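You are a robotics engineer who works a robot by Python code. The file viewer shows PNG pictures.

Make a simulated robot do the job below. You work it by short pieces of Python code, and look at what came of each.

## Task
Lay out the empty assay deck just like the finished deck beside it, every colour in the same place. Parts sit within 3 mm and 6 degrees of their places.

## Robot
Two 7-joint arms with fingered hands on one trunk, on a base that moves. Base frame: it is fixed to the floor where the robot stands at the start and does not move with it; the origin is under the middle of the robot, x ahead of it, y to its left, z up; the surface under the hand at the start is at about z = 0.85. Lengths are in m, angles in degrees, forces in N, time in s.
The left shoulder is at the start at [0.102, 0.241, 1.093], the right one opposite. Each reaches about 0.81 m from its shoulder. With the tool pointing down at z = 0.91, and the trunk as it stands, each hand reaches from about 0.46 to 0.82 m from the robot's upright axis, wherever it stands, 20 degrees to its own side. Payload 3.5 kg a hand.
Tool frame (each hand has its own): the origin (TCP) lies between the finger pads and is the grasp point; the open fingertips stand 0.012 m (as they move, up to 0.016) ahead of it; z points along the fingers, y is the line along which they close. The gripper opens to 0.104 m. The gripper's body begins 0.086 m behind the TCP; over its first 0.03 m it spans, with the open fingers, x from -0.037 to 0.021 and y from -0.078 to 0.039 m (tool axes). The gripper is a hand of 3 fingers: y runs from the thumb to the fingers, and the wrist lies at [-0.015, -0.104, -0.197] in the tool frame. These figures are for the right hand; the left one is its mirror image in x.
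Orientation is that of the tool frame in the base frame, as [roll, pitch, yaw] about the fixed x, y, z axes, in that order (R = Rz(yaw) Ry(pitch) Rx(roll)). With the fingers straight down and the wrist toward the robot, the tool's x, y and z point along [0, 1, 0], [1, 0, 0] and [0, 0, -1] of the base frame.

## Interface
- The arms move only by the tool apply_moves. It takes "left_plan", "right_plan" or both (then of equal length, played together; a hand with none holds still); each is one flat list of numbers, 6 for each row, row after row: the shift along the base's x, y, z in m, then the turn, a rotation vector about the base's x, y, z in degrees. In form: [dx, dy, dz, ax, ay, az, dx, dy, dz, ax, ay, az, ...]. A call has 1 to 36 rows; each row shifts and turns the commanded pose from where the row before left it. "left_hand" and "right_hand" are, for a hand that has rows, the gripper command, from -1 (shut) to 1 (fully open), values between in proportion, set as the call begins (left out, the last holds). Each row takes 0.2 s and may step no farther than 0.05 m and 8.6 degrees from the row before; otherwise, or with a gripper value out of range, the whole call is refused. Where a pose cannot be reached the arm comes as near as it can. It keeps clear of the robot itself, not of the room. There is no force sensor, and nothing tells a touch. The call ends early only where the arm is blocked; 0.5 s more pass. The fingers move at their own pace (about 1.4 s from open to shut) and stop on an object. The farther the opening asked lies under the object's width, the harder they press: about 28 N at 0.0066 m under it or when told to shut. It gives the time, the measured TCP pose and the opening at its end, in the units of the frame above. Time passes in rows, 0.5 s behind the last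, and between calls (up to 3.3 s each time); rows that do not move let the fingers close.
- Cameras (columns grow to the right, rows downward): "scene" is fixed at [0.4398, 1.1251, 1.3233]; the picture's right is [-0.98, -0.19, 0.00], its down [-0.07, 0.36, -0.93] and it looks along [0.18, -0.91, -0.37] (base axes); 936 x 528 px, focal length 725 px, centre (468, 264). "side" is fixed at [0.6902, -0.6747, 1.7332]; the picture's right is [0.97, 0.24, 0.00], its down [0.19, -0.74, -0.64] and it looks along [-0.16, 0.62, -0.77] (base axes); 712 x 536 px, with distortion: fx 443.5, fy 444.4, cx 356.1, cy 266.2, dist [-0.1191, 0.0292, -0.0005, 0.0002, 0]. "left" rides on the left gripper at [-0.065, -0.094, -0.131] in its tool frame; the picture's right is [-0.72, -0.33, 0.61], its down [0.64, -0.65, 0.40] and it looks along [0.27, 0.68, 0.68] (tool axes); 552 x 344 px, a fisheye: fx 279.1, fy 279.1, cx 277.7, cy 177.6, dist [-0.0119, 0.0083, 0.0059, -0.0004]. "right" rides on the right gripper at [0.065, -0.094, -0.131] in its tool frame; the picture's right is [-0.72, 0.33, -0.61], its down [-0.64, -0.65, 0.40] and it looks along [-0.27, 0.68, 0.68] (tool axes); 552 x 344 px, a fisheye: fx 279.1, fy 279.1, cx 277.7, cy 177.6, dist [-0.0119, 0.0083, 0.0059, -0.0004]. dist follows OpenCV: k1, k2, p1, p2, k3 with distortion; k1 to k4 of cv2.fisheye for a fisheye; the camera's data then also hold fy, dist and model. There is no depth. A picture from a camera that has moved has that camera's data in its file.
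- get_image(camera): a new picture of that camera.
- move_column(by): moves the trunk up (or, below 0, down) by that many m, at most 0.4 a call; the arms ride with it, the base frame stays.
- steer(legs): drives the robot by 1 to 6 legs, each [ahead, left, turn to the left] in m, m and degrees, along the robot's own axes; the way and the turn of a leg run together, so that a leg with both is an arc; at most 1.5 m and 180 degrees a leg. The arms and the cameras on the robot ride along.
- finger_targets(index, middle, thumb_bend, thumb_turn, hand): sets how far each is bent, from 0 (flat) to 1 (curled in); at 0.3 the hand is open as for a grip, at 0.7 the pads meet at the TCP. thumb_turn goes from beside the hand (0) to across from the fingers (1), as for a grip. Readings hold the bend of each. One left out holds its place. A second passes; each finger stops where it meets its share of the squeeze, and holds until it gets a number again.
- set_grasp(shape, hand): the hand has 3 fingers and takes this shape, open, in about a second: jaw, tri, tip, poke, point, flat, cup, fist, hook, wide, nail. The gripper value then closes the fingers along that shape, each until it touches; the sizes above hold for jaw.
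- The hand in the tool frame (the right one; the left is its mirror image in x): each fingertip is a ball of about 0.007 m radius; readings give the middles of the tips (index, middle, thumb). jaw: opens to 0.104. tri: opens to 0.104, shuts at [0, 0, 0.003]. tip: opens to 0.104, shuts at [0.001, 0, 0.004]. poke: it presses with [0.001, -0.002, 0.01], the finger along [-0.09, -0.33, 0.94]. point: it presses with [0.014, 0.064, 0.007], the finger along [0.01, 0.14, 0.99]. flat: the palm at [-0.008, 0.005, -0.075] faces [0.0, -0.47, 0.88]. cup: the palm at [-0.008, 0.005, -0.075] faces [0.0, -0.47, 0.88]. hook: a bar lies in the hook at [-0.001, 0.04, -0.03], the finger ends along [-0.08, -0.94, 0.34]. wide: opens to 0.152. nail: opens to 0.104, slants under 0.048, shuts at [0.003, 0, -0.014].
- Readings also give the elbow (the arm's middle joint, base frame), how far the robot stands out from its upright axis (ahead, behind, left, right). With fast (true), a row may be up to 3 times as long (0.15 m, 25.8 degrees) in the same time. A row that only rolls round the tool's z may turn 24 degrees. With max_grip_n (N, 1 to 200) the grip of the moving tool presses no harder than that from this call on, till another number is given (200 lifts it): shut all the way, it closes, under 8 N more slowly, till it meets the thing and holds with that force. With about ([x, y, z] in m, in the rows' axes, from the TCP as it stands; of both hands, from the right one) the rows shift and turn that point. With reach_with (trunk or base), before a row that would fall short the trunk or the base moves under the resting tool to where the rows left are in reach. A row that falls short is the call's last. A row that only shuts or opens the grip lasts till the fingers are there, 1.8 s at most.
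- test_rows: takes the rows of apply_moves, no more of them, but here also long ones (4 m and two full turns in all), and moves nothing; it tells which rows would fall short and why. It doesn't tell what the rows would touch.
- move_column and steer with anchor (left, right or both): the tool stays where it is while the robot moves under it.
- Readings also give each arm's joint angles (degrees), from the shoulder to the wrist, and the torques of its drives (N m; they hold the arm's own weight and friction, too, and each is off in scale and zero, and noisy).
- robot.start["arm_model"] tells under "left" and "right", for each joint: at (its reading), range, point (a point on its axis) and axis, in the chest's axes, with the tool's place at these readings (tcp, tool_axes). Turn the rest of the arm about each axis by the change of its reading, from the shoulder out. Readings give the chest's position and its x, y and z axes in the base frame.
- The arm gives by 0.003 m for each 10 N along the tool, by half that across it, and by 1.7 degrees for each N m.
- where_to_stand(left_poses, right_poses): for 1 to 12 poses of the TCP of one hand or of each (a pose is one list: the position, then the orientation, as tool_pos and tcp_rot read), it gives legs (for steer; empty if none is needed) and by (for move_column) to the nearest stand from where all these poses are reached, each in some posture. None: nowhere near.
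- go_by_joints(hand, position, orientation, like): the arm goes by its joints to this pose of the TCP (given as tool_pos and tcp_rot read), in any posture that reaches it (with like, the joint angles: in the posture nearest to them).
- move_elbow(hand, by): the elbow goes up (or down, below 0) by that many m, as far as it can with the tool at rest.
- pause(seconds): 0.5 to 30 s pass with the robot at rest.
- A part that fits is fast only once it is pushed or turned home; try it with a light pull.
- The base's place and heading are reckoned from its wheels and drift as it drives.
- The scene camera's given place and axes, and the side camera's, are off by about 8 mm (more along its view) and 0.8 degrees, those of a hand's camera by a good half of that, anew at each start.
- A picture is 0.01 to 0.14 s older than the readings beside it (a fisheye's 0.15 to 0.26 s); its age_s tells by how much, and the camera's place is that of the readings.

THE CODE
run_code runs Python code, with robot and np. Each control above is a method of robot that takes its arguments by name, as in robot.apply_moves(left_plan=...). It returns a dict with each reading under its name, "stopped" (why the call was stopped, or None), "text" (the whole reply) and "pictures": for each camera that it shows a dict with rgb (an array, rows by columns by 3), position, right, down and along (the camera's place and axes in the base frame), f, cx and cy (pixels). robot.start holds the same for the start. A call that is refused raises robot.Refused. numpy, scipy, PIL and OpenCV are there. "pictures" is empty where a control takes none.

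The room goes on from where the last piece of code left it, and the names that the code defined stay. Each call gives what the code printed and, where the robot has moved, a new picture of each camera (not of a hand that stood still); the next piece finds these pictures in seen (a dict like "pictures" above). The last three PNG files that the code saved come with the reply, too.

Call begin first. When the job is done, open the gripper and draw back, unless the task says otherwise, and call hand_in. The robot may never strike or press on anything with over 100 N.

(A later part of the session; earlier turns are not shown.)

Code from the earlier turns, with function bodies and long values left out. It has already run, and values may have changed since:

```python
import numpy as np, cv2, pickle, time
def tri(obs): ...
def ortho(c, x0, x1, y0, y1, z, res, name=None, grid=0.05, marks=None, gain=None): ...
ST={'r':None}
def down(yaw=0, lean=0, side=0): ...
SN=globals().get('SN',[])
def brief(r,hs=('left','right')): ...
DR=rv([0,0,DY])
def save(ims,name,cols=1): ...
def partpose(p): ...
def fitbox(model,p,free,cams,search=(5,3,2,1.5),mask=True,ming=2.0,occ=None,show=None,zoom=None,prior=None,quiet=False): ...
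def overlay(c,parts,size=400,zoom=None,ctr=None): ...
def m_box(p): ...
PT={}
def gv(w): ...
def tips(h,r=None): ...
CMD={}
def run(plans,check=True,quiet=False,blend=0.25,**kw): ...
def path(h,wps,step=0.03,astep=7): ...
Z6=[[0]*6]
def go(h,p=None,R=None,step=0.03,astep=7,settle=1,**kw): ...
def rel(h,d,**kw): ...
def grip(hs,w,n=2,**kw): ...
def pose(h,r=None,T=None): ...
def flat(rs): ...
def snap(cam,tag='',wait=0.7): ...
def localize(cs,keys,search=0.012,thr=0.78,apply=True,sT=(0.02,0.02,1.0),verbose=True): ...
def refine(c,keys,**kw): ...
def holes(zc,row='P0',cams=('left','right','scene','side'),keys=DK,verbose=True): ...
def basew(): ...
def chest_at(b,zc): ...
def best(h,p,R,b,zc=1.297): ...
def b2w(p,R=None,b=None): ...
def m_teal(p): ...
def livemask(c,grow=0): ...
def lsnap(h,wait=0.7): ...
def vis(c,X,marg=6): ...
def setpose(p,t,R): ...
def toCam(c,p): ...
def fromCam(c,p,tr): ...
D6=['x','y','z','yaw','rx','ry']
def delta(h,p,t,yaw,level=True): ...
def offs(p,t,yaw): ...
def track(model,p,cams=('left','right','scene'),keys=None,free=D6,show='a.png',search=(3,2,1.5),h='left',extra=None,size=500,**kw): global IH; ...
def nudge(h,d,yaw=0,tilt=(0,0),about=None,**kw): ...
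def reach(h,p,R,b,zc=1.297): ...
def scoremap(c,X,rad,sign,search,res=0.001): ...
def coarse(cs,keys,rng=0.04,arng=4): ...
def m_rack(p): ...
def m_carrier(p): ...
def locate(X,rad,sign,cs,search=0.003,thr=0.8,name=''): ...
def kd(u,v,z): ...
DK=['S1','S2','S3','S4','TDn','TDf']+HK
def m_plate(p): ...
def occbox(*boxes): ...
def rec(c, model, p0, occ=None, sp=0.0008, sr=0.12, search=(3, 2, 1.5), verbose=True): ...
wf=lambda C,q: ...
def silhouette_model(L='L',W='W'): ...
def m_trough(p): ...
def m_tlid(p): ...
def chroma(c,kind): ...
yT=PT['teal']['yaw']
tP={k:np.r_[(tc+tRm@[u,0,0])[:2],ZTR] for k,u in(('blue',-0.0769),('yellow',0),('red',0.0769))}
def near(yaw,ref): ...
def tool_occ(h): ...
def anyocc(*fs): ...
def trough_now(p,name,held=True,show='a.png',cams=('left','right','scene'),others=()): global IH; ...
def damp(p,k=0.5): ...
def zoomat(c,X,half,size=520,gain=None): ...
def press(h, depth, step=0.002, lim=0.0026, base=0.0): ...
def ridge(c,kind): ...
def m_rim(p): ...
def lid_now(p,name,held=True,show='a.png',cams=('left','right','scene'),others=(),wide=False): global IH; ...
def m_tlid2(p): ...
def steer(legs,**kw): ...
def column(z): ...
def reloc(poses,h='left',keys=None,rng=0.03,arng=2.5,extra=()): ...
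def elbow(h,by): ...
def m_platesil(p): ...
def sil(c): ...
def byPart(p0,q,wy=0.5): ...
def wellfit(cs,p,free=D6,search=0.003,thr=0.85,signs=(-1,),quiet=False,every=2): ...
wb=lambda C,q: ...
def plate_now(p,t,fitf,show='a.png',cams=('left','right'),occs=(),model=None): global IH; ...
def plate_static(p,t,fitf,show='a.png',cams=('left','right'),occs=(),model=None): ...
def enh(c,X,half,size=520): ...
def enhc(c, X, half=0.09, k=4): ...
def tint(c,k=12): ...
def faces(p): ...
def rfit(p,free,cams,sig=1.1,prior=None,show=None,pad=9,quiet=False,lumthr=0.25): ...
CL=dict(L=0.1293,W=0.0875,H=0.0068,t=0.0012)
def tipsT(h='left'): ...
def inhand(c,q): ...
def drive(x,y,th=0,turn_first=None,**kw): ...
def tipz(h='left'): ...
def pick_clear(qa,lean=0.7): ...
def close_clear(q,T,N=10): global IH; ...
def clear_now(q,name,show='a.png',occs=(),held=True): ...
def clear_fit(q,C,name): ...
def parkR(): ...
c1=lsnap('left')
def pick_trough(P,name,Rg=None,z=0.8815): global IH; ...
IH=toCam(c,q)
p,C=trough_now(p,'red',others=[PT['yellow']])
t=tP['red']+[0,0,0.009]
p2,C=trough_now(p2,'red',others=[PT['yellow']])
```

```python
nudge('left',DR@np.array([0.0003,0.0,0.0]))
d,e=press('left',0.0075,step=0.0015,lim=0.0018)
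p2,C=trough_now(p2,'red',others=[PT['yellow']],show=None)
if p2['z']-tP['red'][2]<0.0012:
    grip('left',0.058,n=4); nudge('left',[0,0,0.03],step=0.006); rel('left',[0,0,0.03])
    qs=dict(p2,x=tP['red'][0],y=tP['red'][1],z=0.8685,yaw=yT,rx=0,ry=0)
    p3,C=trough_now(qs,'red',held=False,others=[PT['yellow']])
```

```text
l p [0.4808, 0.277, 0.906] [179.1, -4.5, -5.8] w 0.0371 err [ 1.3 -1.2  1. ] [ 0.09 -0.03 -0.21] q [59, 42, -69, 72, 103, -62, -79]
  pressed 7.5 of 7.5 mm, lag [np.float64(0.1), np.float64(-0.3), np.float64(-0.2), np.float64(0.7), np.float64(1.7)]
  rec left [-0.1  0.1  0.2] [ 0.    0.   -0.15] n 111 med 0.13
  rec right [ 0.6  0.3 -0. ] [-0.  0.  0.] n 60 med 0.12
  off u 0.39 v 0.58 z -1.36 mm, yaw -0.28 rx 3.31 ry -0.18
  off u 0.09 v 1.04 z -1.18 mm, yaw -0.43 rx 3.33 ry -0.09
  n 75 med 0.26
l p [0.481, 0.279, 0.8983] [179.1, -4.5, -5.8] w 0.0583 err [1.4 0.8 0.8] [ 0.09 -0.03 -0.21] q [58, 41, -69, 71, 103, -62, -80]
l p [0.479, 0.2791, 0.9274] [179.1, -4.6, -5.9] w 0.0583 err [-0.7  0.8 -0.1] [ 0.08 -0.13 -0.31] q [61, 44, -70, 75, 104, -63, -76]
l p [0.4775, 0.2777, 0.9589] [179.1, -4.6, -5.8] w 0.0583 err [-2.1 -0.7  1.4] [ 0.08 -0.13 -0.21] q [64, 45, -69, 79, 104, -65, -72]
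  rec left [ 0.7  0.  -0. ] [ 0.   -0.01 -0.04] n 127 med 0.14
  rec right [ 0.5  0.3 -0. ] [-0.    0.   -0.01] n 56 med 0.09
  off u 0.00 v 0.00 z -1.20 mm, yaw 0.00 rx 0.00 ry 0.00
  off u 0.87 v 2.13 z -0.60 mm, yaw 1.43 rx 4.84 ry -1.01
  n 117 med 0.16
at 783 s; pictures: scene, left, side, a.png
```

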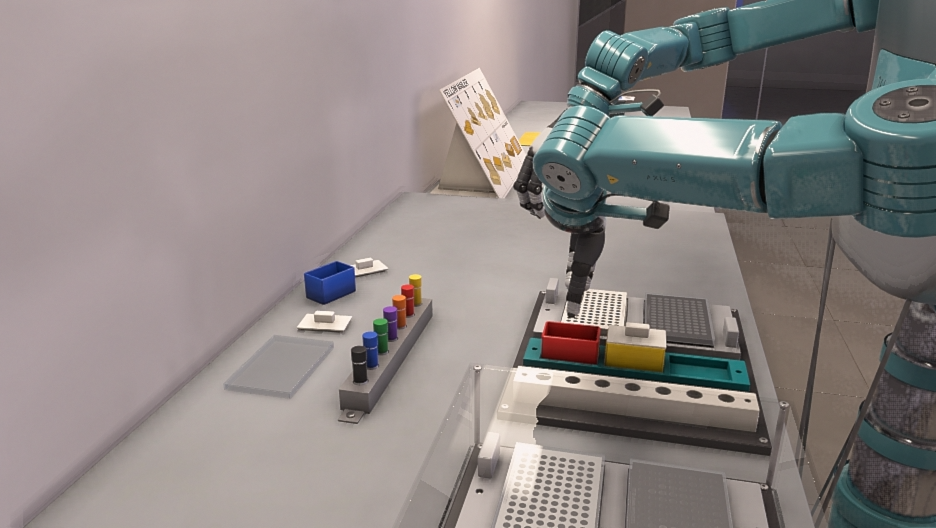

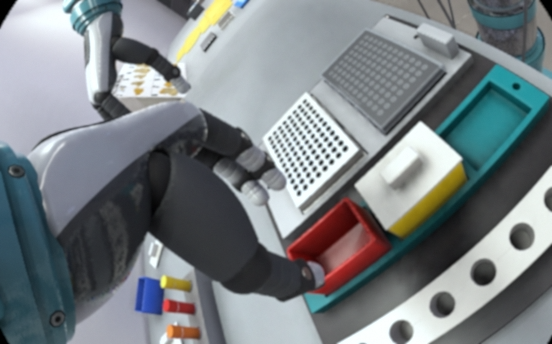

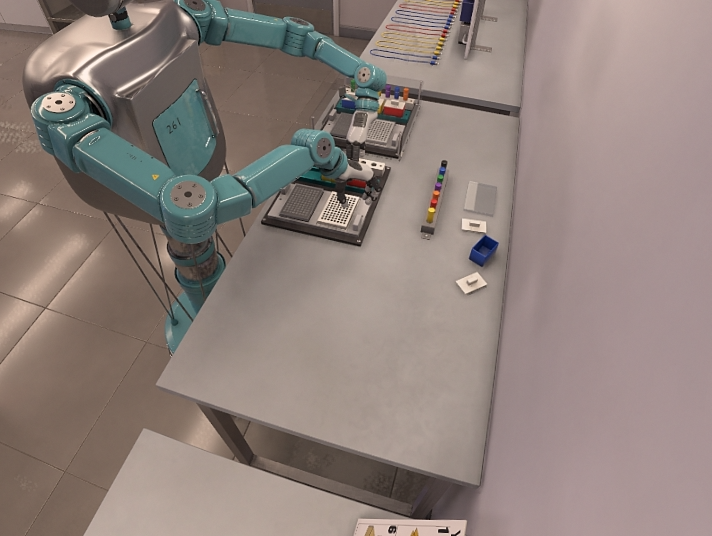

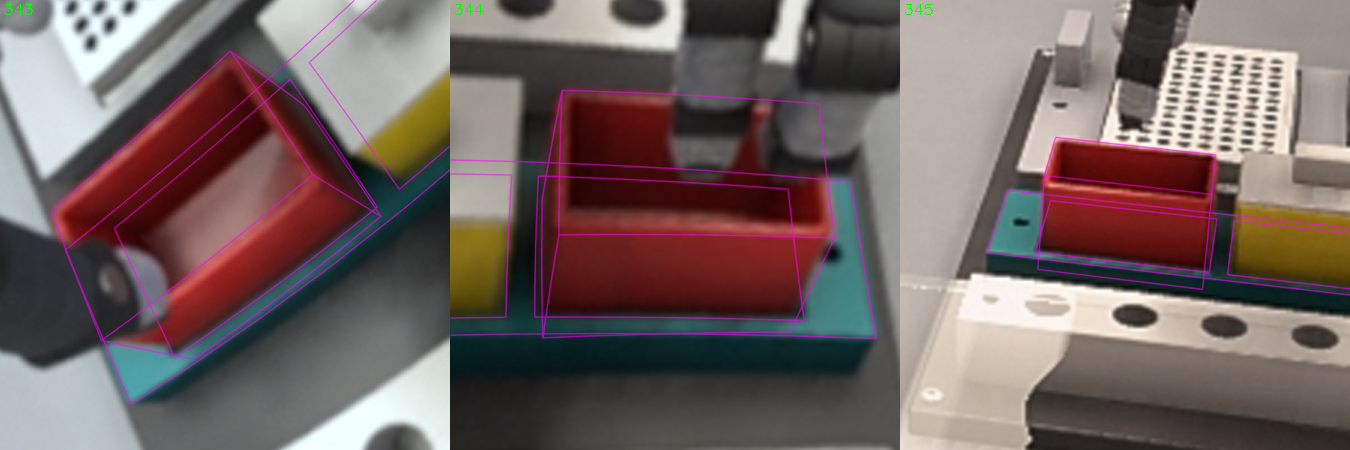

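```python
go('left',[0.47,0.37,0.985],down(-88))
def trough_static(name,others,show='a.png'):
    C=[lsnap('left'),lsnap('right',0)]; cS=snap('scene',wait=0)
    C=localize(C,DK,search=0.003,apply=False,sT=(0.0005,0.0005,0.07),verbose=False)
    qs=dict(PT['yellow'],x=tP[name][0],y=tP[name][1],z=0.8683,yaw=yT,rx=0,ry=0)
    to=tool_occ('left'); ob=[(o,0.072,0.047,0,0.046) for o in others]
    C=[rec(c,m_teal,PT['teal'],anyocc(occbox((qs,0.072,0.048,-0.001,0.044),*ob),to),search=(2,1.5)) for c in C]+[cS]
    oc=anyocc(occbox((PT['teal'],0.262,0.056,0,0.0165),*ob),to)
    q=fitbox(m_box,qs,['x','y','z','yaw'],[chroma(c,name) for c in C],search=(3,2,1.5),occ=oc,quiet=True); offs(q,tP[name],yT); print('  n',q['_n'],'med %.2f'%q['_med'])
    q2=fitbox(m_box,qs,['x','y','yaw'],[chroma(c,name) for c in C],search=(3,2,1.5),occ=oc,quiet=True); offs(q2,tP[name],yT)
    save([overlay(c,[(m_box,q2)],size=450,zoom=4 if c['cam']!='right' else 4.5,ctr=partpose(q)[0]+[0,0,0.025]) for c in C],show,len(C))
    return q2,C
q2,C=trough_static('red',[PT['yellow']])
```

```text
l p [0.497, 0.3397, 0.9842] [180.0, -0.2, -1.2] w 0.0583 err [ 0.6 -0.7 -0.8] [ 0.01 -0.2   0.03] q [67, 47, -66, 70, 108, -75, -75]
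  rec left [0.1 0.1 0.1] [ 0.   -0.   -0.09] n 139 med 0.17
  rec right [ 0.6  0.4 -0. ] [-0.    0.   -0.01] n 64 med 0.07
  off u 0.12 v -0.24 z -0.78 mm, yaw 0.37 rx 0.00 ry 0.00
  n 153 med 0.22
  off u 0.33 v 0.29 z -1.40 mm, yaw 0.60 rx 0.00 ry 0.00
at 785 s; pictures: scene, left, side, a.png
```

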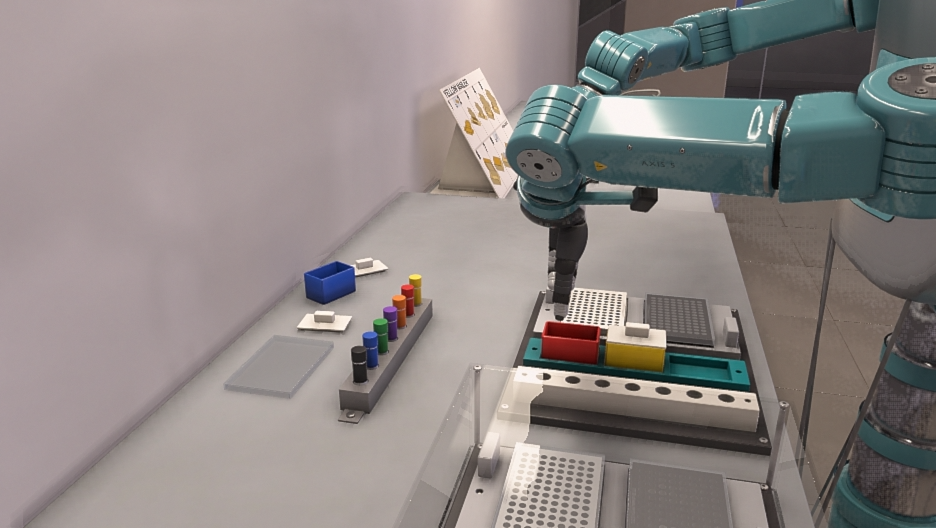

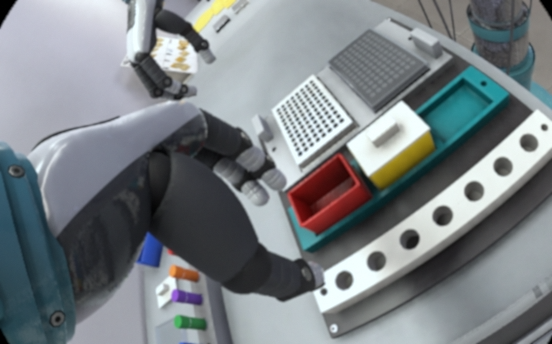

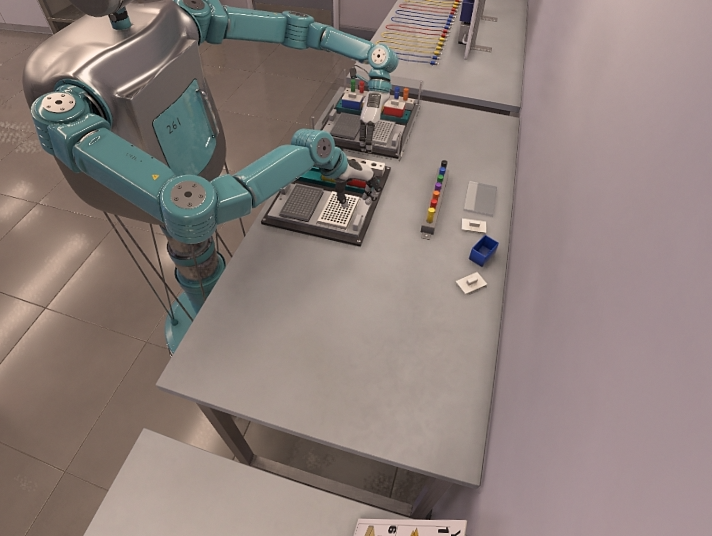

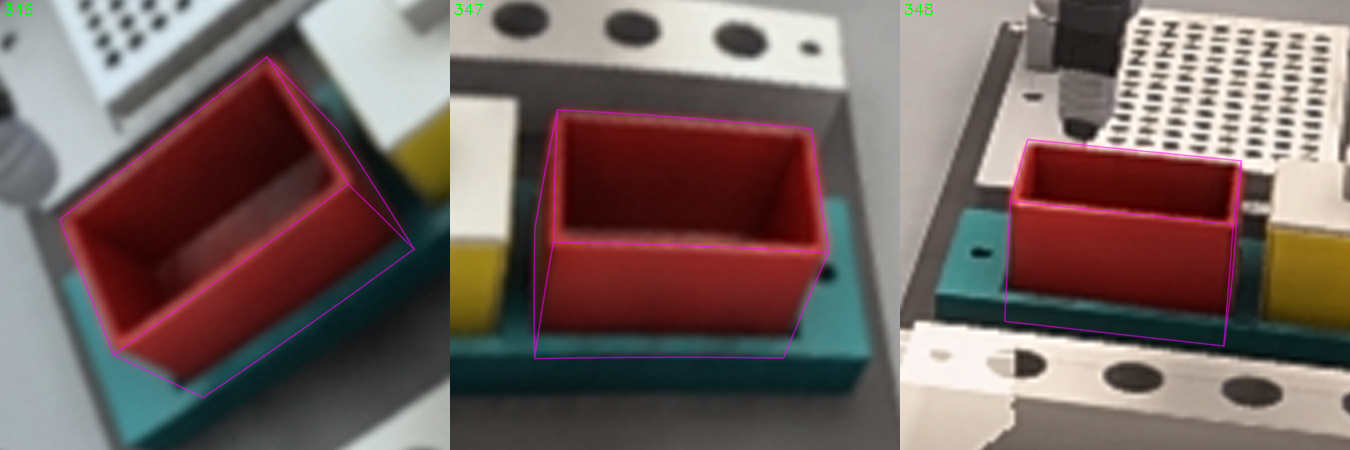

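```python
PT['red']=dict(q2,x=(tP['red']+DR@[0.0002,0,0])[0],y=(tP['red']+DR@[0.0002,0,0])[1],z=0.8683,yaw=yT+0.5)
cS=snap('scene',wait=0); cD=snap('side',wait=0)
qb=fitbox(m_box,dict(CL,x=0.818,y=0.365,z=0.85,yaw=90,H=0.008),['x','y','yaw'],[cS,cD],search=(8,5,3,2),ming=0.8,show='a.png'); PT['clearB']=dict(qb,**CL)
T={'blue':([0.838,0.139,0.8815],down(61.7-90)),'lid2':([0.818,0.0373,0.869],down(40.9-90)),'lid3':([0.8076,0.2413,0.869],down(4.1-90,0,10)),'clB':([qb['x'],qb['y'],0.860],down(qb['yaw']-90))}
for b in [(-0.01,0.2,-60),(-0.01,0.23,-65),(-0.01,0.2,-70),(-0.01,0.15,-60),(-0.01,0.3,-60)]:
    for zc in (1.24,):
        print(b,zc,{k:(reach('left',*v,b,zc),(best('left',*v,b,zc) or [(None,)])[0][0]) for k,v in T.items()})
print(ST['r']['stands out'])
```

```text
{'L': 0.1293, 'W': 0.0875, 'H': 0.008, 't': 0.0012, 'x': 0.8179, 'y': 0.3633, 'z': 0.85, 'yaw': 87.49, '_n': 339, '_med': 0.4831}
(-0.01, 0.2, -60) 1.24 {'blue': (0.553, 46), 'lid2': (0.578, 25), 'lid3': (0.584, 10), 'clB': (0.532, 54)}
(-0.01, 0.23, -65) 1.24 {'blue': (0.55, 49), 'lid2': (0.576, 28), 'lid3': (0.578, 25), 'clB': (0.525, 50)}
(-0.01, 0.2, -70) 1.24 {'blue': (0.542, 53), 'lid2': (0.561, 41), 'lid3': (0.583, 13), 'clB': (0.535, 49)}
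(-0.01, 0.15, -60) 1.24 {'blue': (0.549, 49), 'lid2': (0.568, 36), 'lid3': (0.592, None), 'clB': (0.544, 50)}
(-0.01, 0.3, -60) 1.24 {'blue': (0.574, 30), 'lid2': (0.611, None), 'lid3': (0.579, 22), 'clB': (0.519, 61)}
[0.604, 0.24, 0.514, 0.377]
at 785 s; pictures: a.png
```

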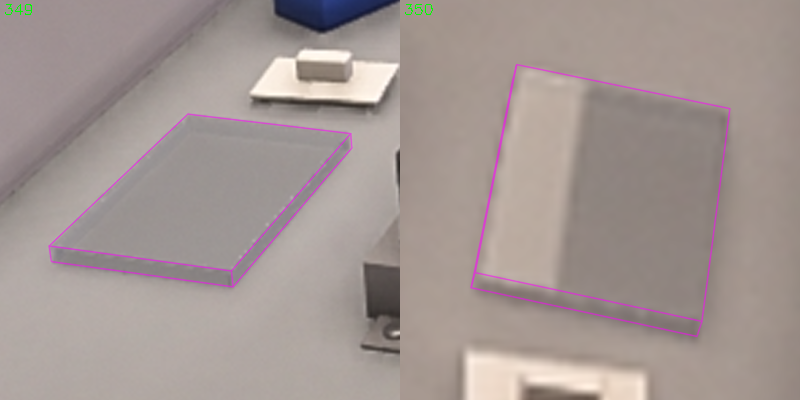

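```python
go('right',[0.42,-0.05,1.08],down(20)); parkR()
go('left',*b2w([0.45,0.36,1.06],down(-30)),left_hand=gv(0.066))
drive(-0.012,0.23,-70); column(1.245); brief(ST['r']); print(ST['r']['stands out'])
```

```text
r p [0.4231, -0.0759, 1.0802] [179.8, -0.3, 106.8] w 0.0395 err [0.2 0.2 0.2] [ 0.35 -0.09  0.03] q [79, 50, -77, 123, -126, 73, -126]
l p [0.4447, 0.431, 1.0609] [-179.8, -0.2, 56.5] w 0.0658 err [1.1 0.1 0.9] [0.27 0.07 0.  ] q [66, 82, -66, 111, 86, -51, -2]
base [ -0.018   0.227 -70.933]
chest [0.0141, 0.1918, 1.2455]
t=799 | l p=[0.4654, -0.1273, 1.0615] e=[180.0, 0.0, -16.2] w=0.0658 q=[73, 84, -63, 114, 90, -58, -1] | r p=[-0.2556, -0.2086, 1.1315] e=[-179.8, 0.0, 4.2] w=0.0395 q=[84, 94, -56, 142, -103, 83, -122]
[0.523, 0.24, 0.602, 0.61]
at 799 s; pictures: scene, right, left, side
```

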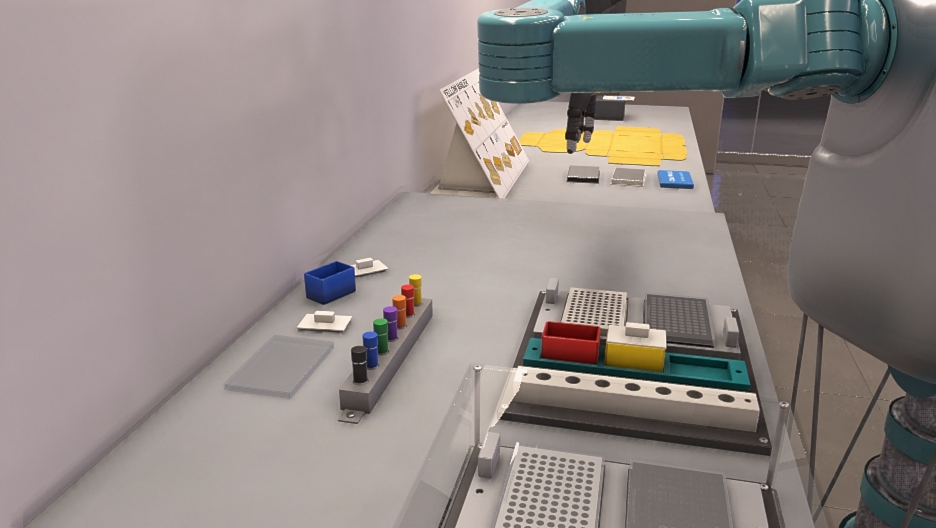

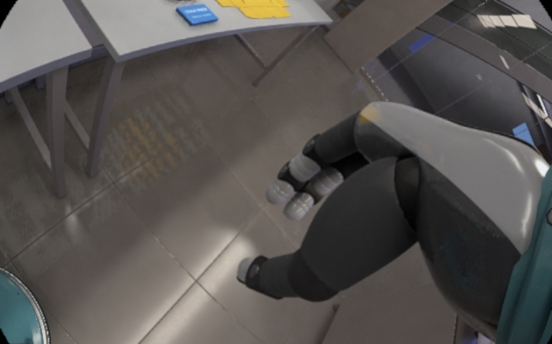

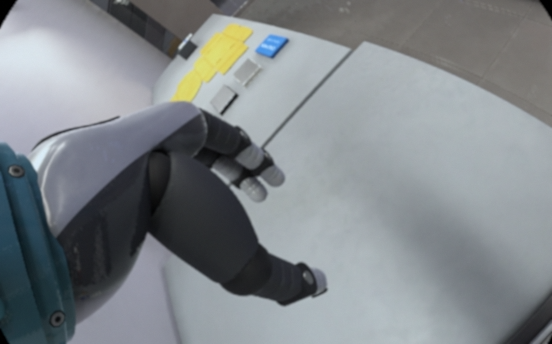

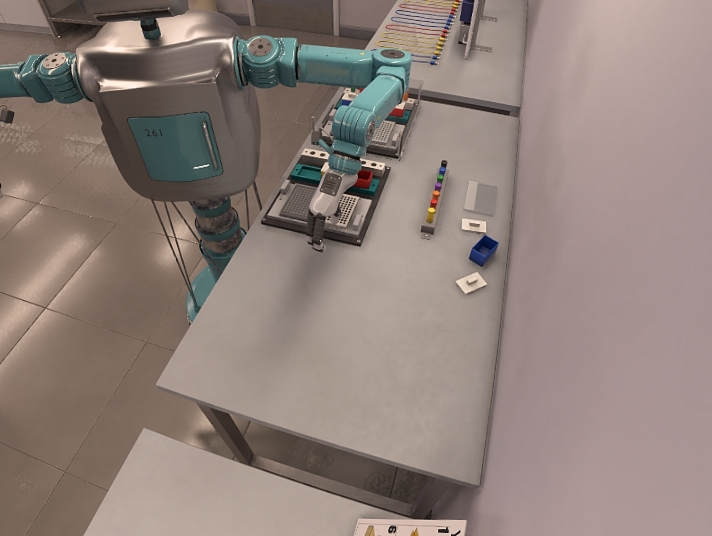

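```python
cs=reloc([([0.55,0.22,1.02],down(-95)),([0.56,0.36,1.02],down(-85))])
go('left',[0.72,0.22,0.99],down(-45))
c1=lsnap('left')
print(ST['r']['left_elbow'])
P=fitbox(m_box,PT['blue'],['x','y','yaw'],[chroma(c1,'blue')],search=(6,4,2,1.5),show='a.png',occ=tool_occ('left'))
```

```text
Traceback (most recent call last):
  File "code144", line 1, in <module>
    cs=reloc([([0.55,0.22,1.02],down(-95)),([0.56,0.36,1.02],down(-85))])
  File "code78", line 18, in reloc
    if p_ is not None: go(h,p_,R_,quiet=True)
                       ~~^^^^^^^^^^^^^^^^^^^^
  File "code25", line 37, in go
    def go(h,p=None,R=None,step=0.03,astep=7,settle=1,**kw): return run({h:path(h,[(p,R)],step,astep)+Z6*settle},**kw)
                                                                    ~~~^^^^^^^^^^^^^^^^^^^^^^^^^^^^^^^^^^^^^^^^^^^^^^^
  File "code25", line 18, in run
    if bad: raise Short(str(bad))
            ^^^^^^^^^^^^^^^^^^^^^
Short: [('left hand would fall short', 'row 5 (row 5: joint 2, 5 at its end (1 is at the shoulder); short by 0.01 m and 1.0 degrees; another posture of the arm reaches the last pose; with reach_with the robot looks for a place from which the rows are in reach)')]
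at 802 s; pictures: scene, left, side
```

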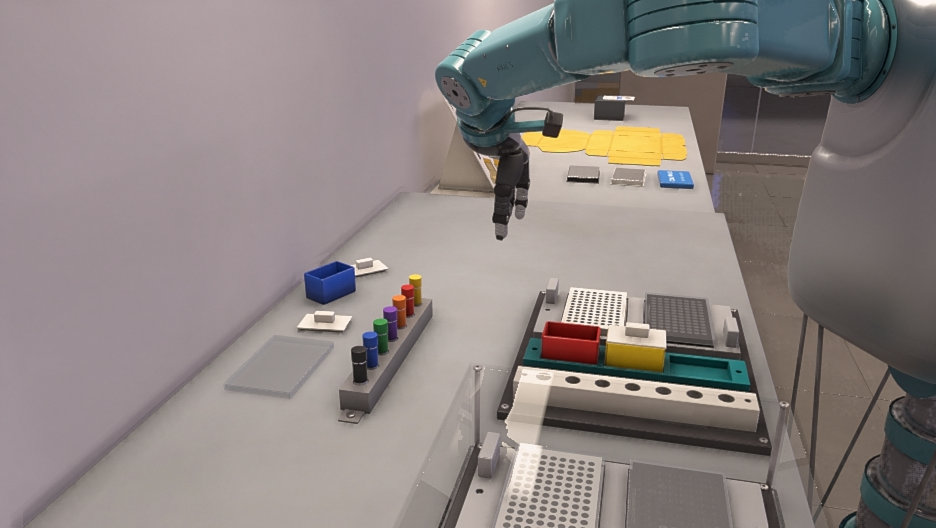

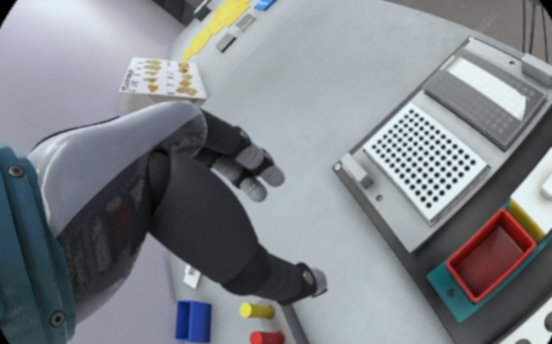

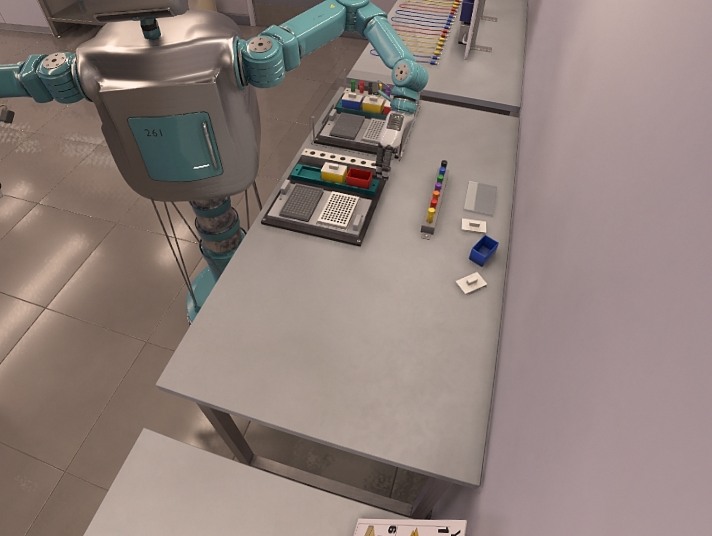

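```python
brief(ST['r']); print(ST['r']['left_elbow'])
cs=reloc([(None,None)])
b=basew()
for k,v in T.items(): print(k,reach('left',*v,b,1.245),best('left',*v,b,1.245)[:3])
```

```text
t=802 | l p=[0.5658, 0.1666, 1.0207] e=[179.8, 0.2, -10.3] w=0.0658 q=[82, 137, -93, 117, 127, -51, -60] | r p=[-0.2555, -0.2086, 1.1315] e=[-179.8, 0.0, 4.2] w=0.0395 q=[84, 94, -56, 142, -104, 83, -122]
[0.4267, 0.4737, 1.289]
coarse: score 1.1 of 3, turn -0.50 shift -0.002 -0.006
TW [0.0048 0.0076 5.6138]
  352 S1:0.2 TDf:0.1 e [-0.   0.   0.2] [-0.04 -0.   -0.  ]
base [ -0.016   0.232 -70.586]
blue 0.552 [(47, [31, 82, -52, 49, 97, -28, 8]), (47, [15, 78, -25, 49, 87, -33, 8]), (47, [8, 68, 4, 49, 67, -44, 4])]
lid2 0.575 [(28, [48, 64, -42, 30, 95, -41, -29]), (28, [47, 63, -39, 30, 93, -41, -29]), (28, [42, 58, -12, 30, 72, -48, -30])]
lid3 0.585 [(9, [21, 72, -17, 11, 129, -67, -106]), (9, [21, 68, 20, 11, 91, -71, -105]), (9, [20, 70, -1, 11, 112, -69, -105])]
clB 0.534 [(49, [3, 98, -78, 59, 48, 6, 110]), (46, [-20, 48, 62, 59, 41, -54, 7]), (24, [66, 99, -123, 59, 123, -7, 19])]
at 803 s; pictures: scene, side
```

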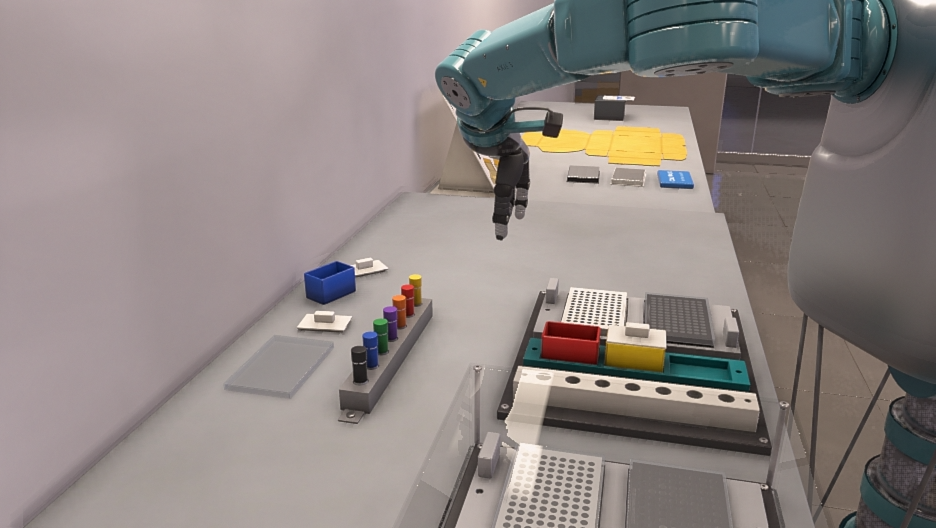

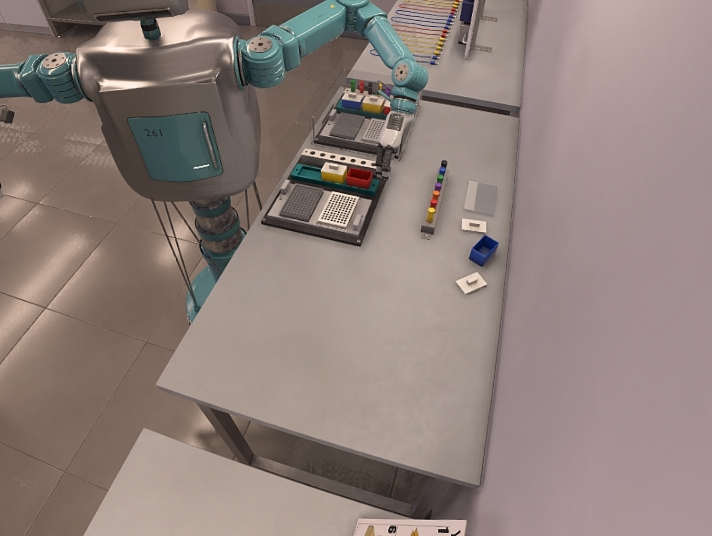

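```python
go('left',[0.70,0.19,1.0],down(-55),left_hand=gv(0.062))
go('left',[0.79,0.20,0.975],down(-35,5))
c1=lsnap('left'); print(ST['r']['left_elbow'])
P=fitbox(m_box,PT['blue'],['x','y','yaw'],[chroma(c1,'blue')],search=(8,5,3,2,1.5),show='a.png',occ=tool_occ('left'))
ortho(c1,0.70,0.98,-0.05,0.25,0.85,0.0004,name='b.png',grid=0.02)
```

```text
l p [0.7088, 0.1139, 0.9987] [-179.6, 0.3, 29.2] w 0.0618 err [-0.9  0.3 -1.3] [ 0.16  0.47 -0.19] q [63, 119, -85, 98, 114, -28, -16]
l p [0.8003, 0.1171, 0.9738] [174.8, -0.2, 49.4] w 0.0618 err [-0.2  2.5 -1.2] [ 0.05 -0.28  0.01] q [51, 110, -83, 83, 105, -16, 9]
[0.5227, 0.3534, 1.3009]
{'x': 0.8383, 'y': 0.137, 'z': 0.85, 'yaw': 61.54, 'L': 0.0662, 'W': 0.0426, 'H': 0.0412, 't': 0.0016, '_n': 98, '_med': 0.5679}
at 807 s; pictures: scene, left, side, a.png, b.png
```

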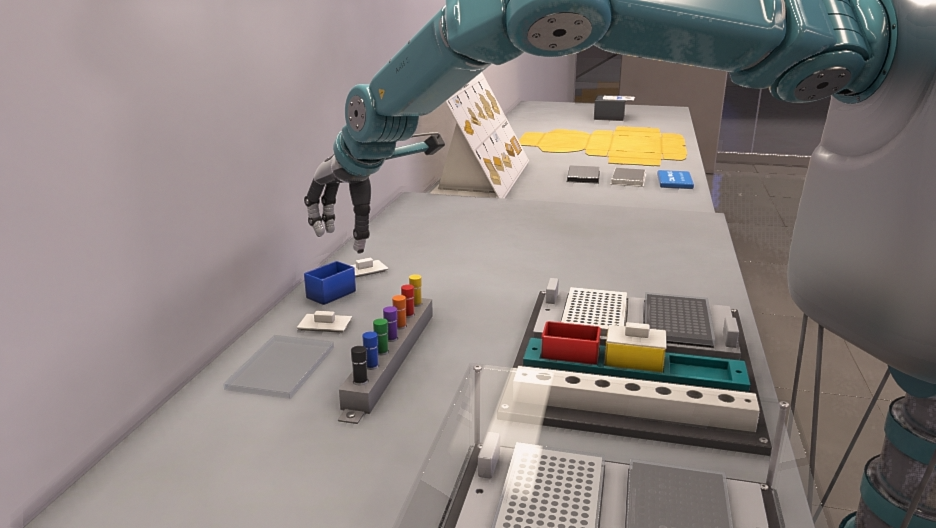

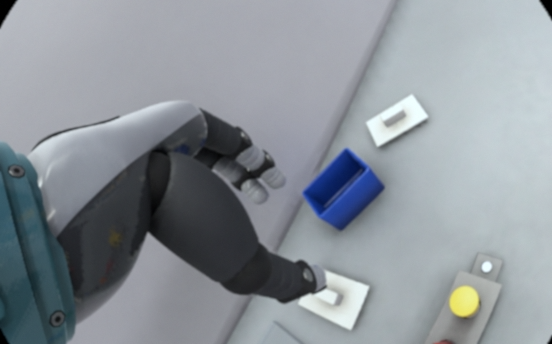

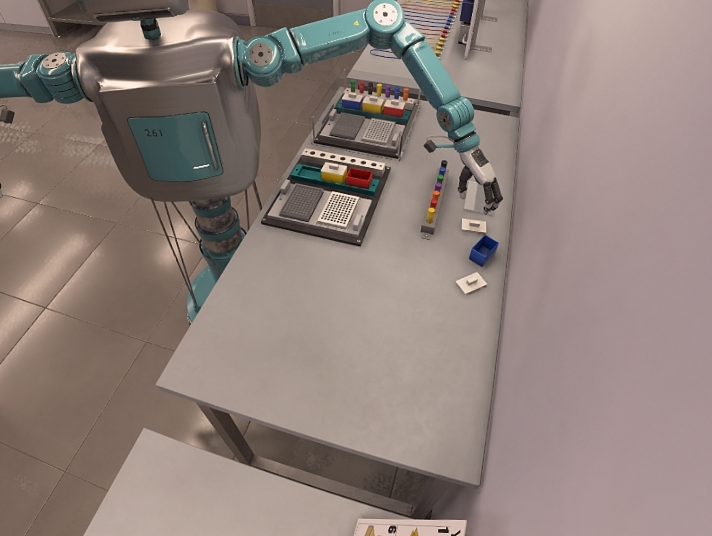

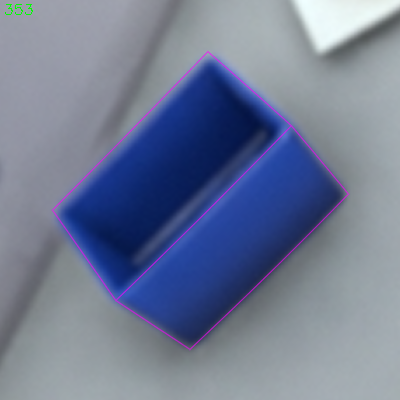

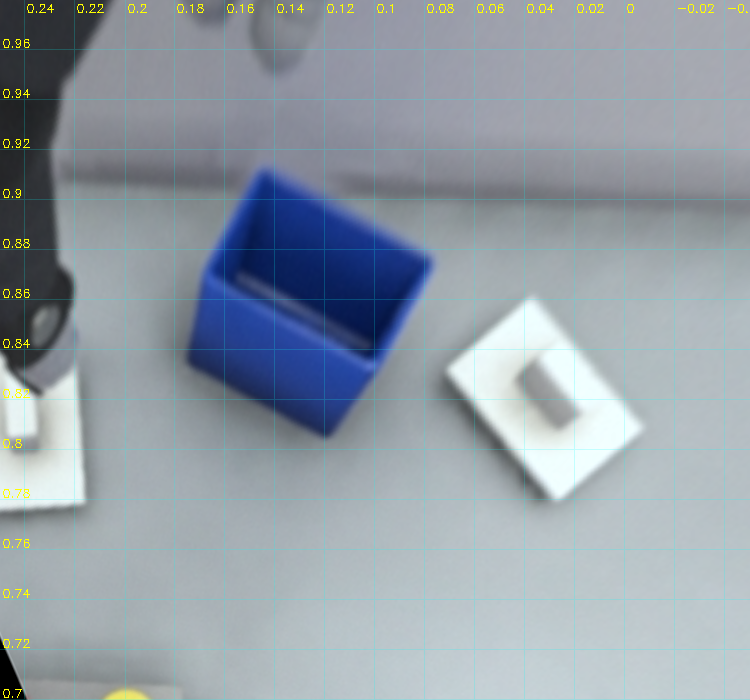

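```python
def pick_trough(P,name,Rg=None,z=0.8815):
    global IH
    Rg=down(P['yaw']-90) if Rg is None else Rg
    pg=np.array([P['x'],P['y'],z])-0.0015*Rg[:,0]
    go('left',pg+[0,0,0.03],Rg,step=0.015)
    c=lsnap('left'); q=fitbox(m_box,P,['x','y','yaw'],[chroma(c,name)],search=(3,2,1.5),occ=tool_occ('left'),quiet=True)
    t,R=partpose(q); T=(tips('left')-t)@R; print('tips in part frame',np.round(T*1000,1).tolist())
    mid=((T[0]+T[1])/2+T[2])/2; d=-R@np.array([mid[0],mid[1],0])*0.8
    if np.linalg.norm(d)>0.005: print('too far off',d); return None
    nudge('left',[d[0],d[1],-0.03],step=0.01)
    grip('left',None,n=5,max_grip_n=15)
    c=lsnap('left'); IH=toCam(c,q)
    nudge('left',[0,0,0.03],step=0.008)
    c=lsnap('left'); qe=fromCam(c,q,IH); q=fitbox(m_box,qe,D6,[chroma(c,name)],search=(5,3,2,1.5),occ=tool_occ('left'),show='a.png',prior=dict(x=0.002,y=0.002,z=0.001,yaw=2,rx=1,ry=1)); print({k:round(qe[k],4) for k in D6})
    IH=toCam(c,q); return q
go('left',[P['x']-0.005,P['y']+0.003,0.945],down(P['yaw']-90,5))
p=pick_trough(P,'blue',down(P['yaw']-90,5))
```

```text
l p [0.8367, 0.0524, 0.9439] [175.2, -0.1, 56.0] w 0.0618 err [-0.9  1.7 -1.1] [0.18 0.13 0.07] q [45, 94, -69, 67, 87, -24, 26]
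l p [0.8412, 0.0456, 0.9114] [175.2, 0.0, 56.0] w 0.0618 err [-0.1 -0.3 -0.1] [0.1  0.18 0.07] q [43, 89, -70, 61, 89, -21, 24]
tips in part frame [[-8.3, -38.4, 61.5], [7.8, -37.9, 61.0], [-1.0, 38.5, 54.6]]
l p [0.8407, 0.0468, 0.8818] [175.4, 0.0, 55.9] w 0.0618 err [-1.   0.5  0.3] [ 0.17  0.31 -0.05] q [41, 85, -71, 57, 92, -18, 21]
l p [0.8409, 0.0468, 0.8821] [175.3, 0.0, 56.1] w 0.0373 err [-0.8  0.6  0.6] [0.12 0.22 0.15] q [41, 85, -71, 57, 92, -18, 21]
l p [0.8405, 0.0464, 0.9112] [175.3, -0.1, 55.9] w 0.037 err [-1.2  0.1 -0.3] [ 0.21  0.17 -0.05] q [43, 89, -70, 61, 89, -21, 23]
{'x': 0.8384, 'y': 0.1372, 'z': 0.8781, 'yaw': 62.16, 'L': 0.0662, 'W': 0.0426, 'H': 0.0412, 't': 0.0016, '_n': 40, '_med': 0.1793, 'rx': 0.02, 'ry': 0.59}
{'x': 0.839, 'y': 0.137, 'z': 0.8795, 'yaw': 62.0138, 'rx': -0.0519, 'ry': 0.0866}
at 816 s; pictures: scene, left, side, a.png
```

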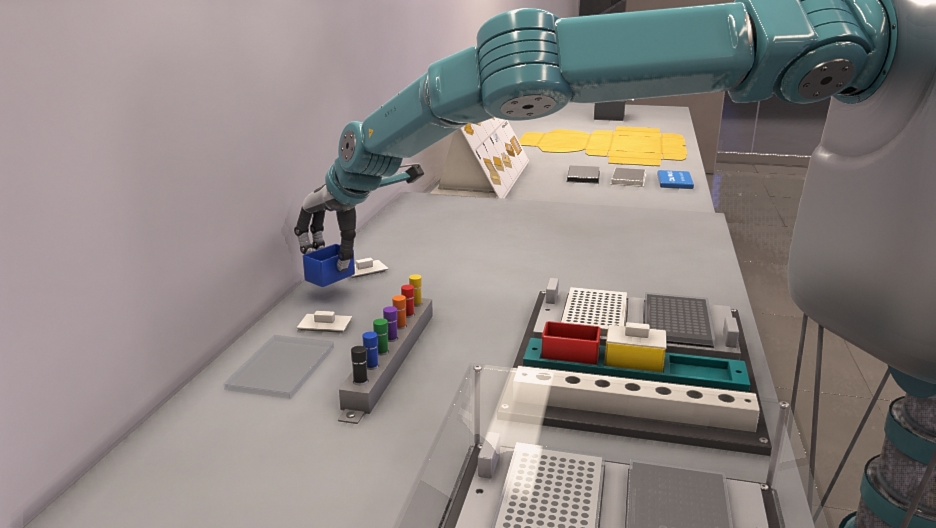

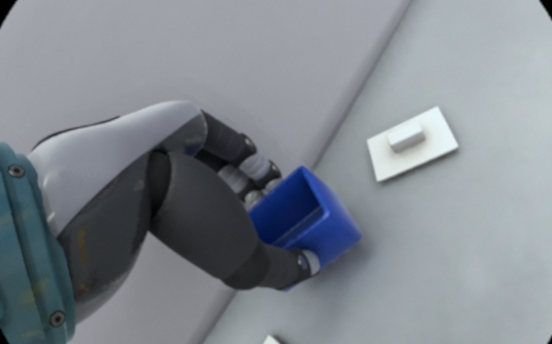

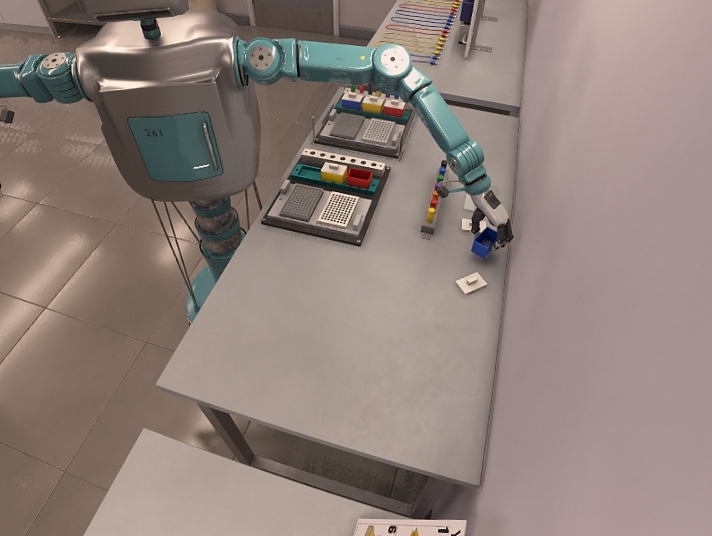

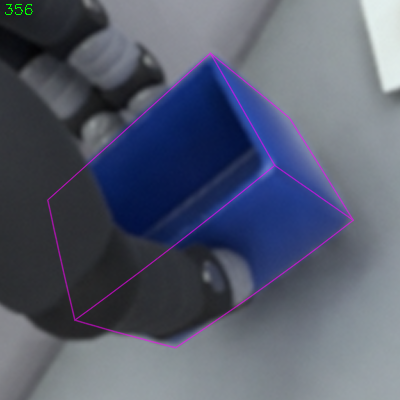

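```python
b=basew(); b2=(-0.04,-0.04,0)
S={'blue':([0.42,-0.03,0.8815],down(-70)),'lid2':([0.37,-0.125,0.869],down(-65)),'lid3':([0.46,-0.13,0.869],down(-65)),'clB':([0.565,0.0,0.860],down(-15))}
for k,v in S.items(): print(k,reach('left',*v,b,1.245),best('left',*v,b,1.245)[:1],'|',reach('left',*v,b2),best('left',*v,b2)[:1])
for k,v in {'white':([0.4338,0.1805,0.888],down(-2.3)),'redlid':([0.4603,0.309,0.926],down(-92.4)),'blue':([0.3066,0.3155,0.90],down(-92.4))}.items(): print(k,reach('left',*v,b2),best('left',*v,b2)[:1])
```

```text
blue 0.299 [(14, [39, 79, -66, 130, 24, -54, 71])] | 0.469 [(46, [56, 23, -76, 84, 65, -48, -16])]
lid2 0.351 [(26, [47, 55, -66, 118, 23, -71, 71])] | 0.466 [(34, [52, 11, -79, 85, 44, -51, 8])]
lid3 0.392 [(37, [49, 63, -66, 107, 33, -56, 61])] | 0.537 [(25, [59, 2, -78, 57, 64, -44, -14])]
clB 0.372 [(32, [40, 76, -63, 112, 28, -75, 106])] | 0.547 [(30, [59, 7, -72, 52, 32, -47, 39])]
white 0.39 [(36, [44, 49, -67, 108, 23, -63, 62])]
redlid 0.55 [(32, [60, 44, -57, 50, 104, -83, -96])]
blue 0.438 [(50, [36, 72, -57, 94, 113, -62, -90])]
at 816 s; pictures: none, as the robot has not moved
```

```python
def setdown(p,xy,yaw,w,z0=0.85,via=(),k=0.5,hi=0.03):
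    pc,Rc=delta('left',damp(p,k),np.array([xy[0],xy[1],z0+hi]),yaw)
    run({'left':path('left',list(via)+[(pc,Rc)],0.02,5)+Z6})
    nudge('left',[0,0,-(hi-0.004)],step=0.008)
    base=(pose('left')[0]-CMD['left'][0])[2]
    d,e=press('left',0.0075,step=0.0015,lim=0.0017); brief(ST['r'],('left',))
    if d<0.003: print('stopped early'); return False
    grip('left',w,n=4); nudge('left',[0,0,0.05],step=0.012); return True
setdown(p,(0.44,-0.03),20,0.064,via=[(CMD['left'][0]+[-0.03,-0.01,0.03],None),([0.70,0.06,0.95],down(-40,5)),([0.55,-0.02,0.94],down(-60,5))])
c=lsnap('left')
PT['blue']=fitbox(m_box,dict(p,x=0.44,y=-0.03,z=0.85,yaw=20,rx=0,ry=0),['x','y','yaw'],[chroma(c,'blue')],search=(6,4,2,1.5),show='a.png',occ=tool_occ('left'))
```

```text
l p [0.4284, -0.0809, 0.9139] [174.8, -0.4, 13.9] w 0.0 err [ 0.5 -0.2  0.5] [-0.19 -0.18  0.11] q [44, 85, -69, 133, 21, -51, 74]
l p [0.4277, -0.0806, 0.8879] [174.9, -0.2, 14.1] w 0.0 err [-0.4  0.1  0.4] [-0.12  0.09  0.29] q [46, 82, -76, 130, 16, -49, 78]
  pressed 7.5 of 7.5 mm, lag [np.float64(-0.8), np.float64(0.3), np.float64(-0.5), np.float64(0.5), np.float64(-0.0)]
t=826 | l p=[0.429, -0.0808, 0.88] e=[175.0, -0.4, 14.1] w=0.0000 q=[45, 81, -76, 129, 14, -49, 78]
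l p [0.4289, -0.0809, 0.88] [175.0, -0.4, 14.1] w 0.0636 err [ 0.8 -0.1 -0. ] [ 0.04 -0.07  0.29] q [45, 81, -76, 129, 14, -49, 78]
l p [0.4286, -0.0809, 0.9308] [175.0, -0.4, 14.2] w 0.0636 err [ 0.5 -0.2  0.8] [ 0.04 -0.07  0.39] q [49, 86, -72, 135, 25, -52, 73]
numpy/_core/fromnumeric.py:3860: RuntimeWarning: Mean of empty slice.
  return _methods._mean(a, axis=axis, dtype=dtype,
numpy/_core/_methods.py:144: RuntimeWarning: invalid value encountered in scalar divide
  ret = ret.dtype.type(ret / rcount)
{'x': 0.44, 'y': -0.03, 'z': 0.85, 'yaw': 20.0, 'L': 0.0662, 'W': 0.0426, 'H': 0.0412, 't': 0.0016, '_n': 0, '_med': nan, 'rx': 0, 'ry': 0}
at 829 s; pictures: scene, left, side, a.png
```

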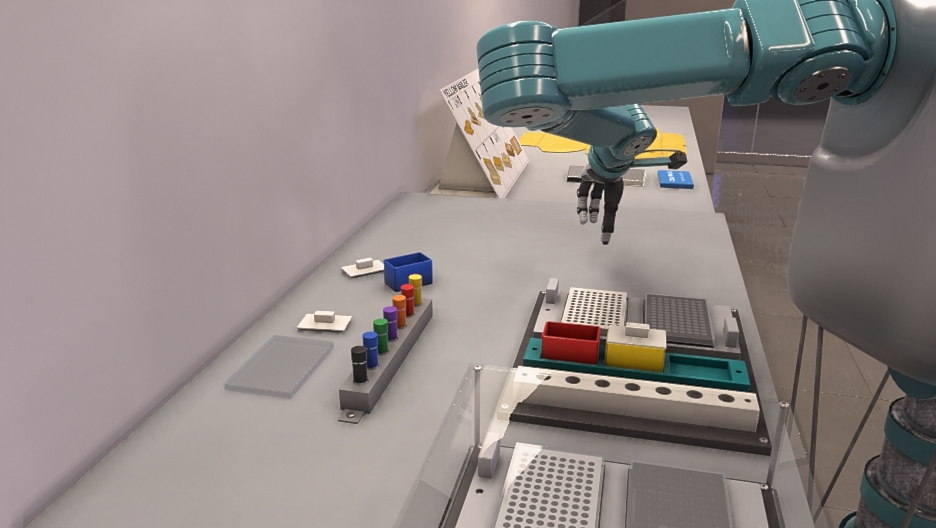

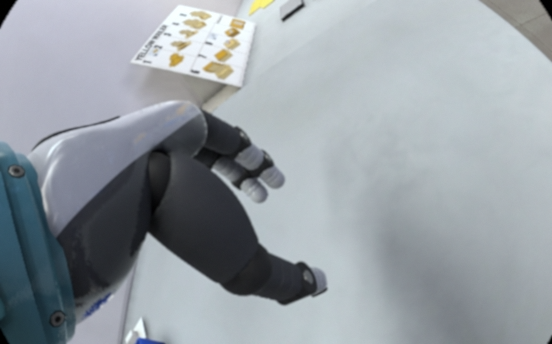

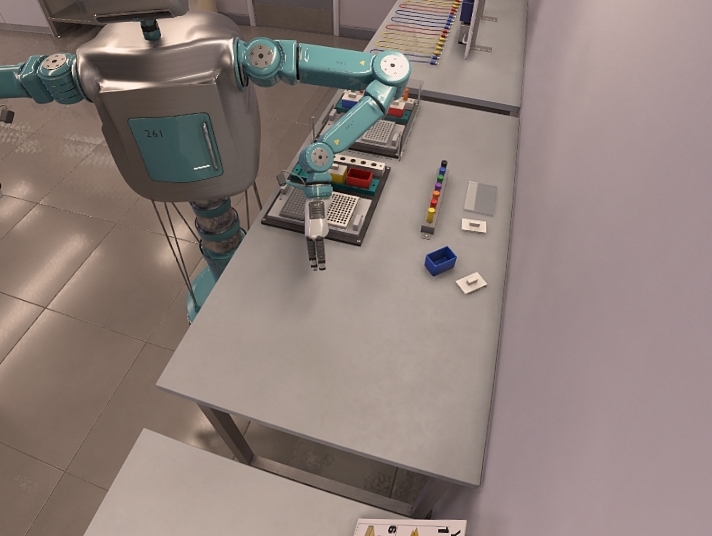

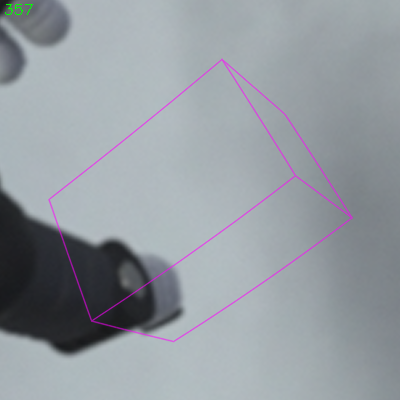

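```python
cS=snap('scene',wait=0); cD=snap('side',wait=0)
X=tri([(cS,(408,271)),(cD,(441,261))]); print(X)
X=X[0] if isinstance(X,tuple) else X
bestq=None
for y0 in (20,35,50):
    q=fitbox(m_box,dict(p,x=X[0],y=X[1],z=0.85,yaw=y0,rx=0,ry=0),['x','y','yaw'],[chroma(cS,'blue'),chroma(cD,'blue')],search=(8,5,3,2,1.5),quiet=True); print(y0,round(q['x'],4),round(q['y'],4),round(q['yaw'],1),q['_n'],q['_med'])
    if bestq is None or q['_n']>bestq['_n']: bestq=q
save([overlay(c,[(m_box,bestq),(m_tlid,PT['lid2'])],size=600) for c in (cS,cD)],'a.png',2)
for i in (354,355,356):
    s=SN[i]['st']; print(i,s['left_grip_width'],np.round(np.array(s['left_fingertips'])*1000,1).tolist(),s['left_bend'])
for i in (299,300,301):
    s=SN[i]['st']; print(i,s['left_grip_width'],np.round(np.array(s['left_fingertips'])*1000,1).tolist(),s['left_bend'])
```

```text
(array([0.7328, 0.0727, 0.8701]), [array([-0.9, -0.2]), array([-0.6,  0. ])])
20 0.7307 0.0742 42.1 195 0.2941500705456042
35 0.7307 0.0742 42.1 195 0.29503869069696004
50 0.7307 0.0742 42.2 195 0.2957975785920465
354 0.0618 [[-5.8, 38.2, 3.3], [10.3, 37.6, 3.8], [1.0, -39.1, 3.7]] [0.46, 0.46, 0.46, 0.99]
355 0.037 [[-5.3, 25.0, 3.3], [10.8, 24.9, 4.0], [-0.2, -29.1, 2.2]] [0.56, 0.56, 0.55, 1.0]
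356 0.037 [[-6.2, 24.2, 4.1], [10.8, 24.9, 4.0], [-0.2, -29.1, 2.2]] [0.56, 0.56, 0.55, 1.0]
299 0.0667 [[-6.0, 39.9, 3.9], [11.4, 40.4, 4.7], [-0.1, -40.0, 2.8]] [0.45, 0.45, 0.44, 0.99]
300 0.0355 [[-5.5, 23.6, 3.6], [10.6, 24.2, 3.3], [-0.4, -29.4, 3.1]] [0.57, 0.57, 0.55, 1.0]
301 0.0355 [[-5.5, 23.6, 3.6], [10.6, 24.2, 3.3], [-0.4, -29.4, 3.1]] [0.57, 0.57, 0.55, 1.0]
at 829 s; pictures: a.png
```

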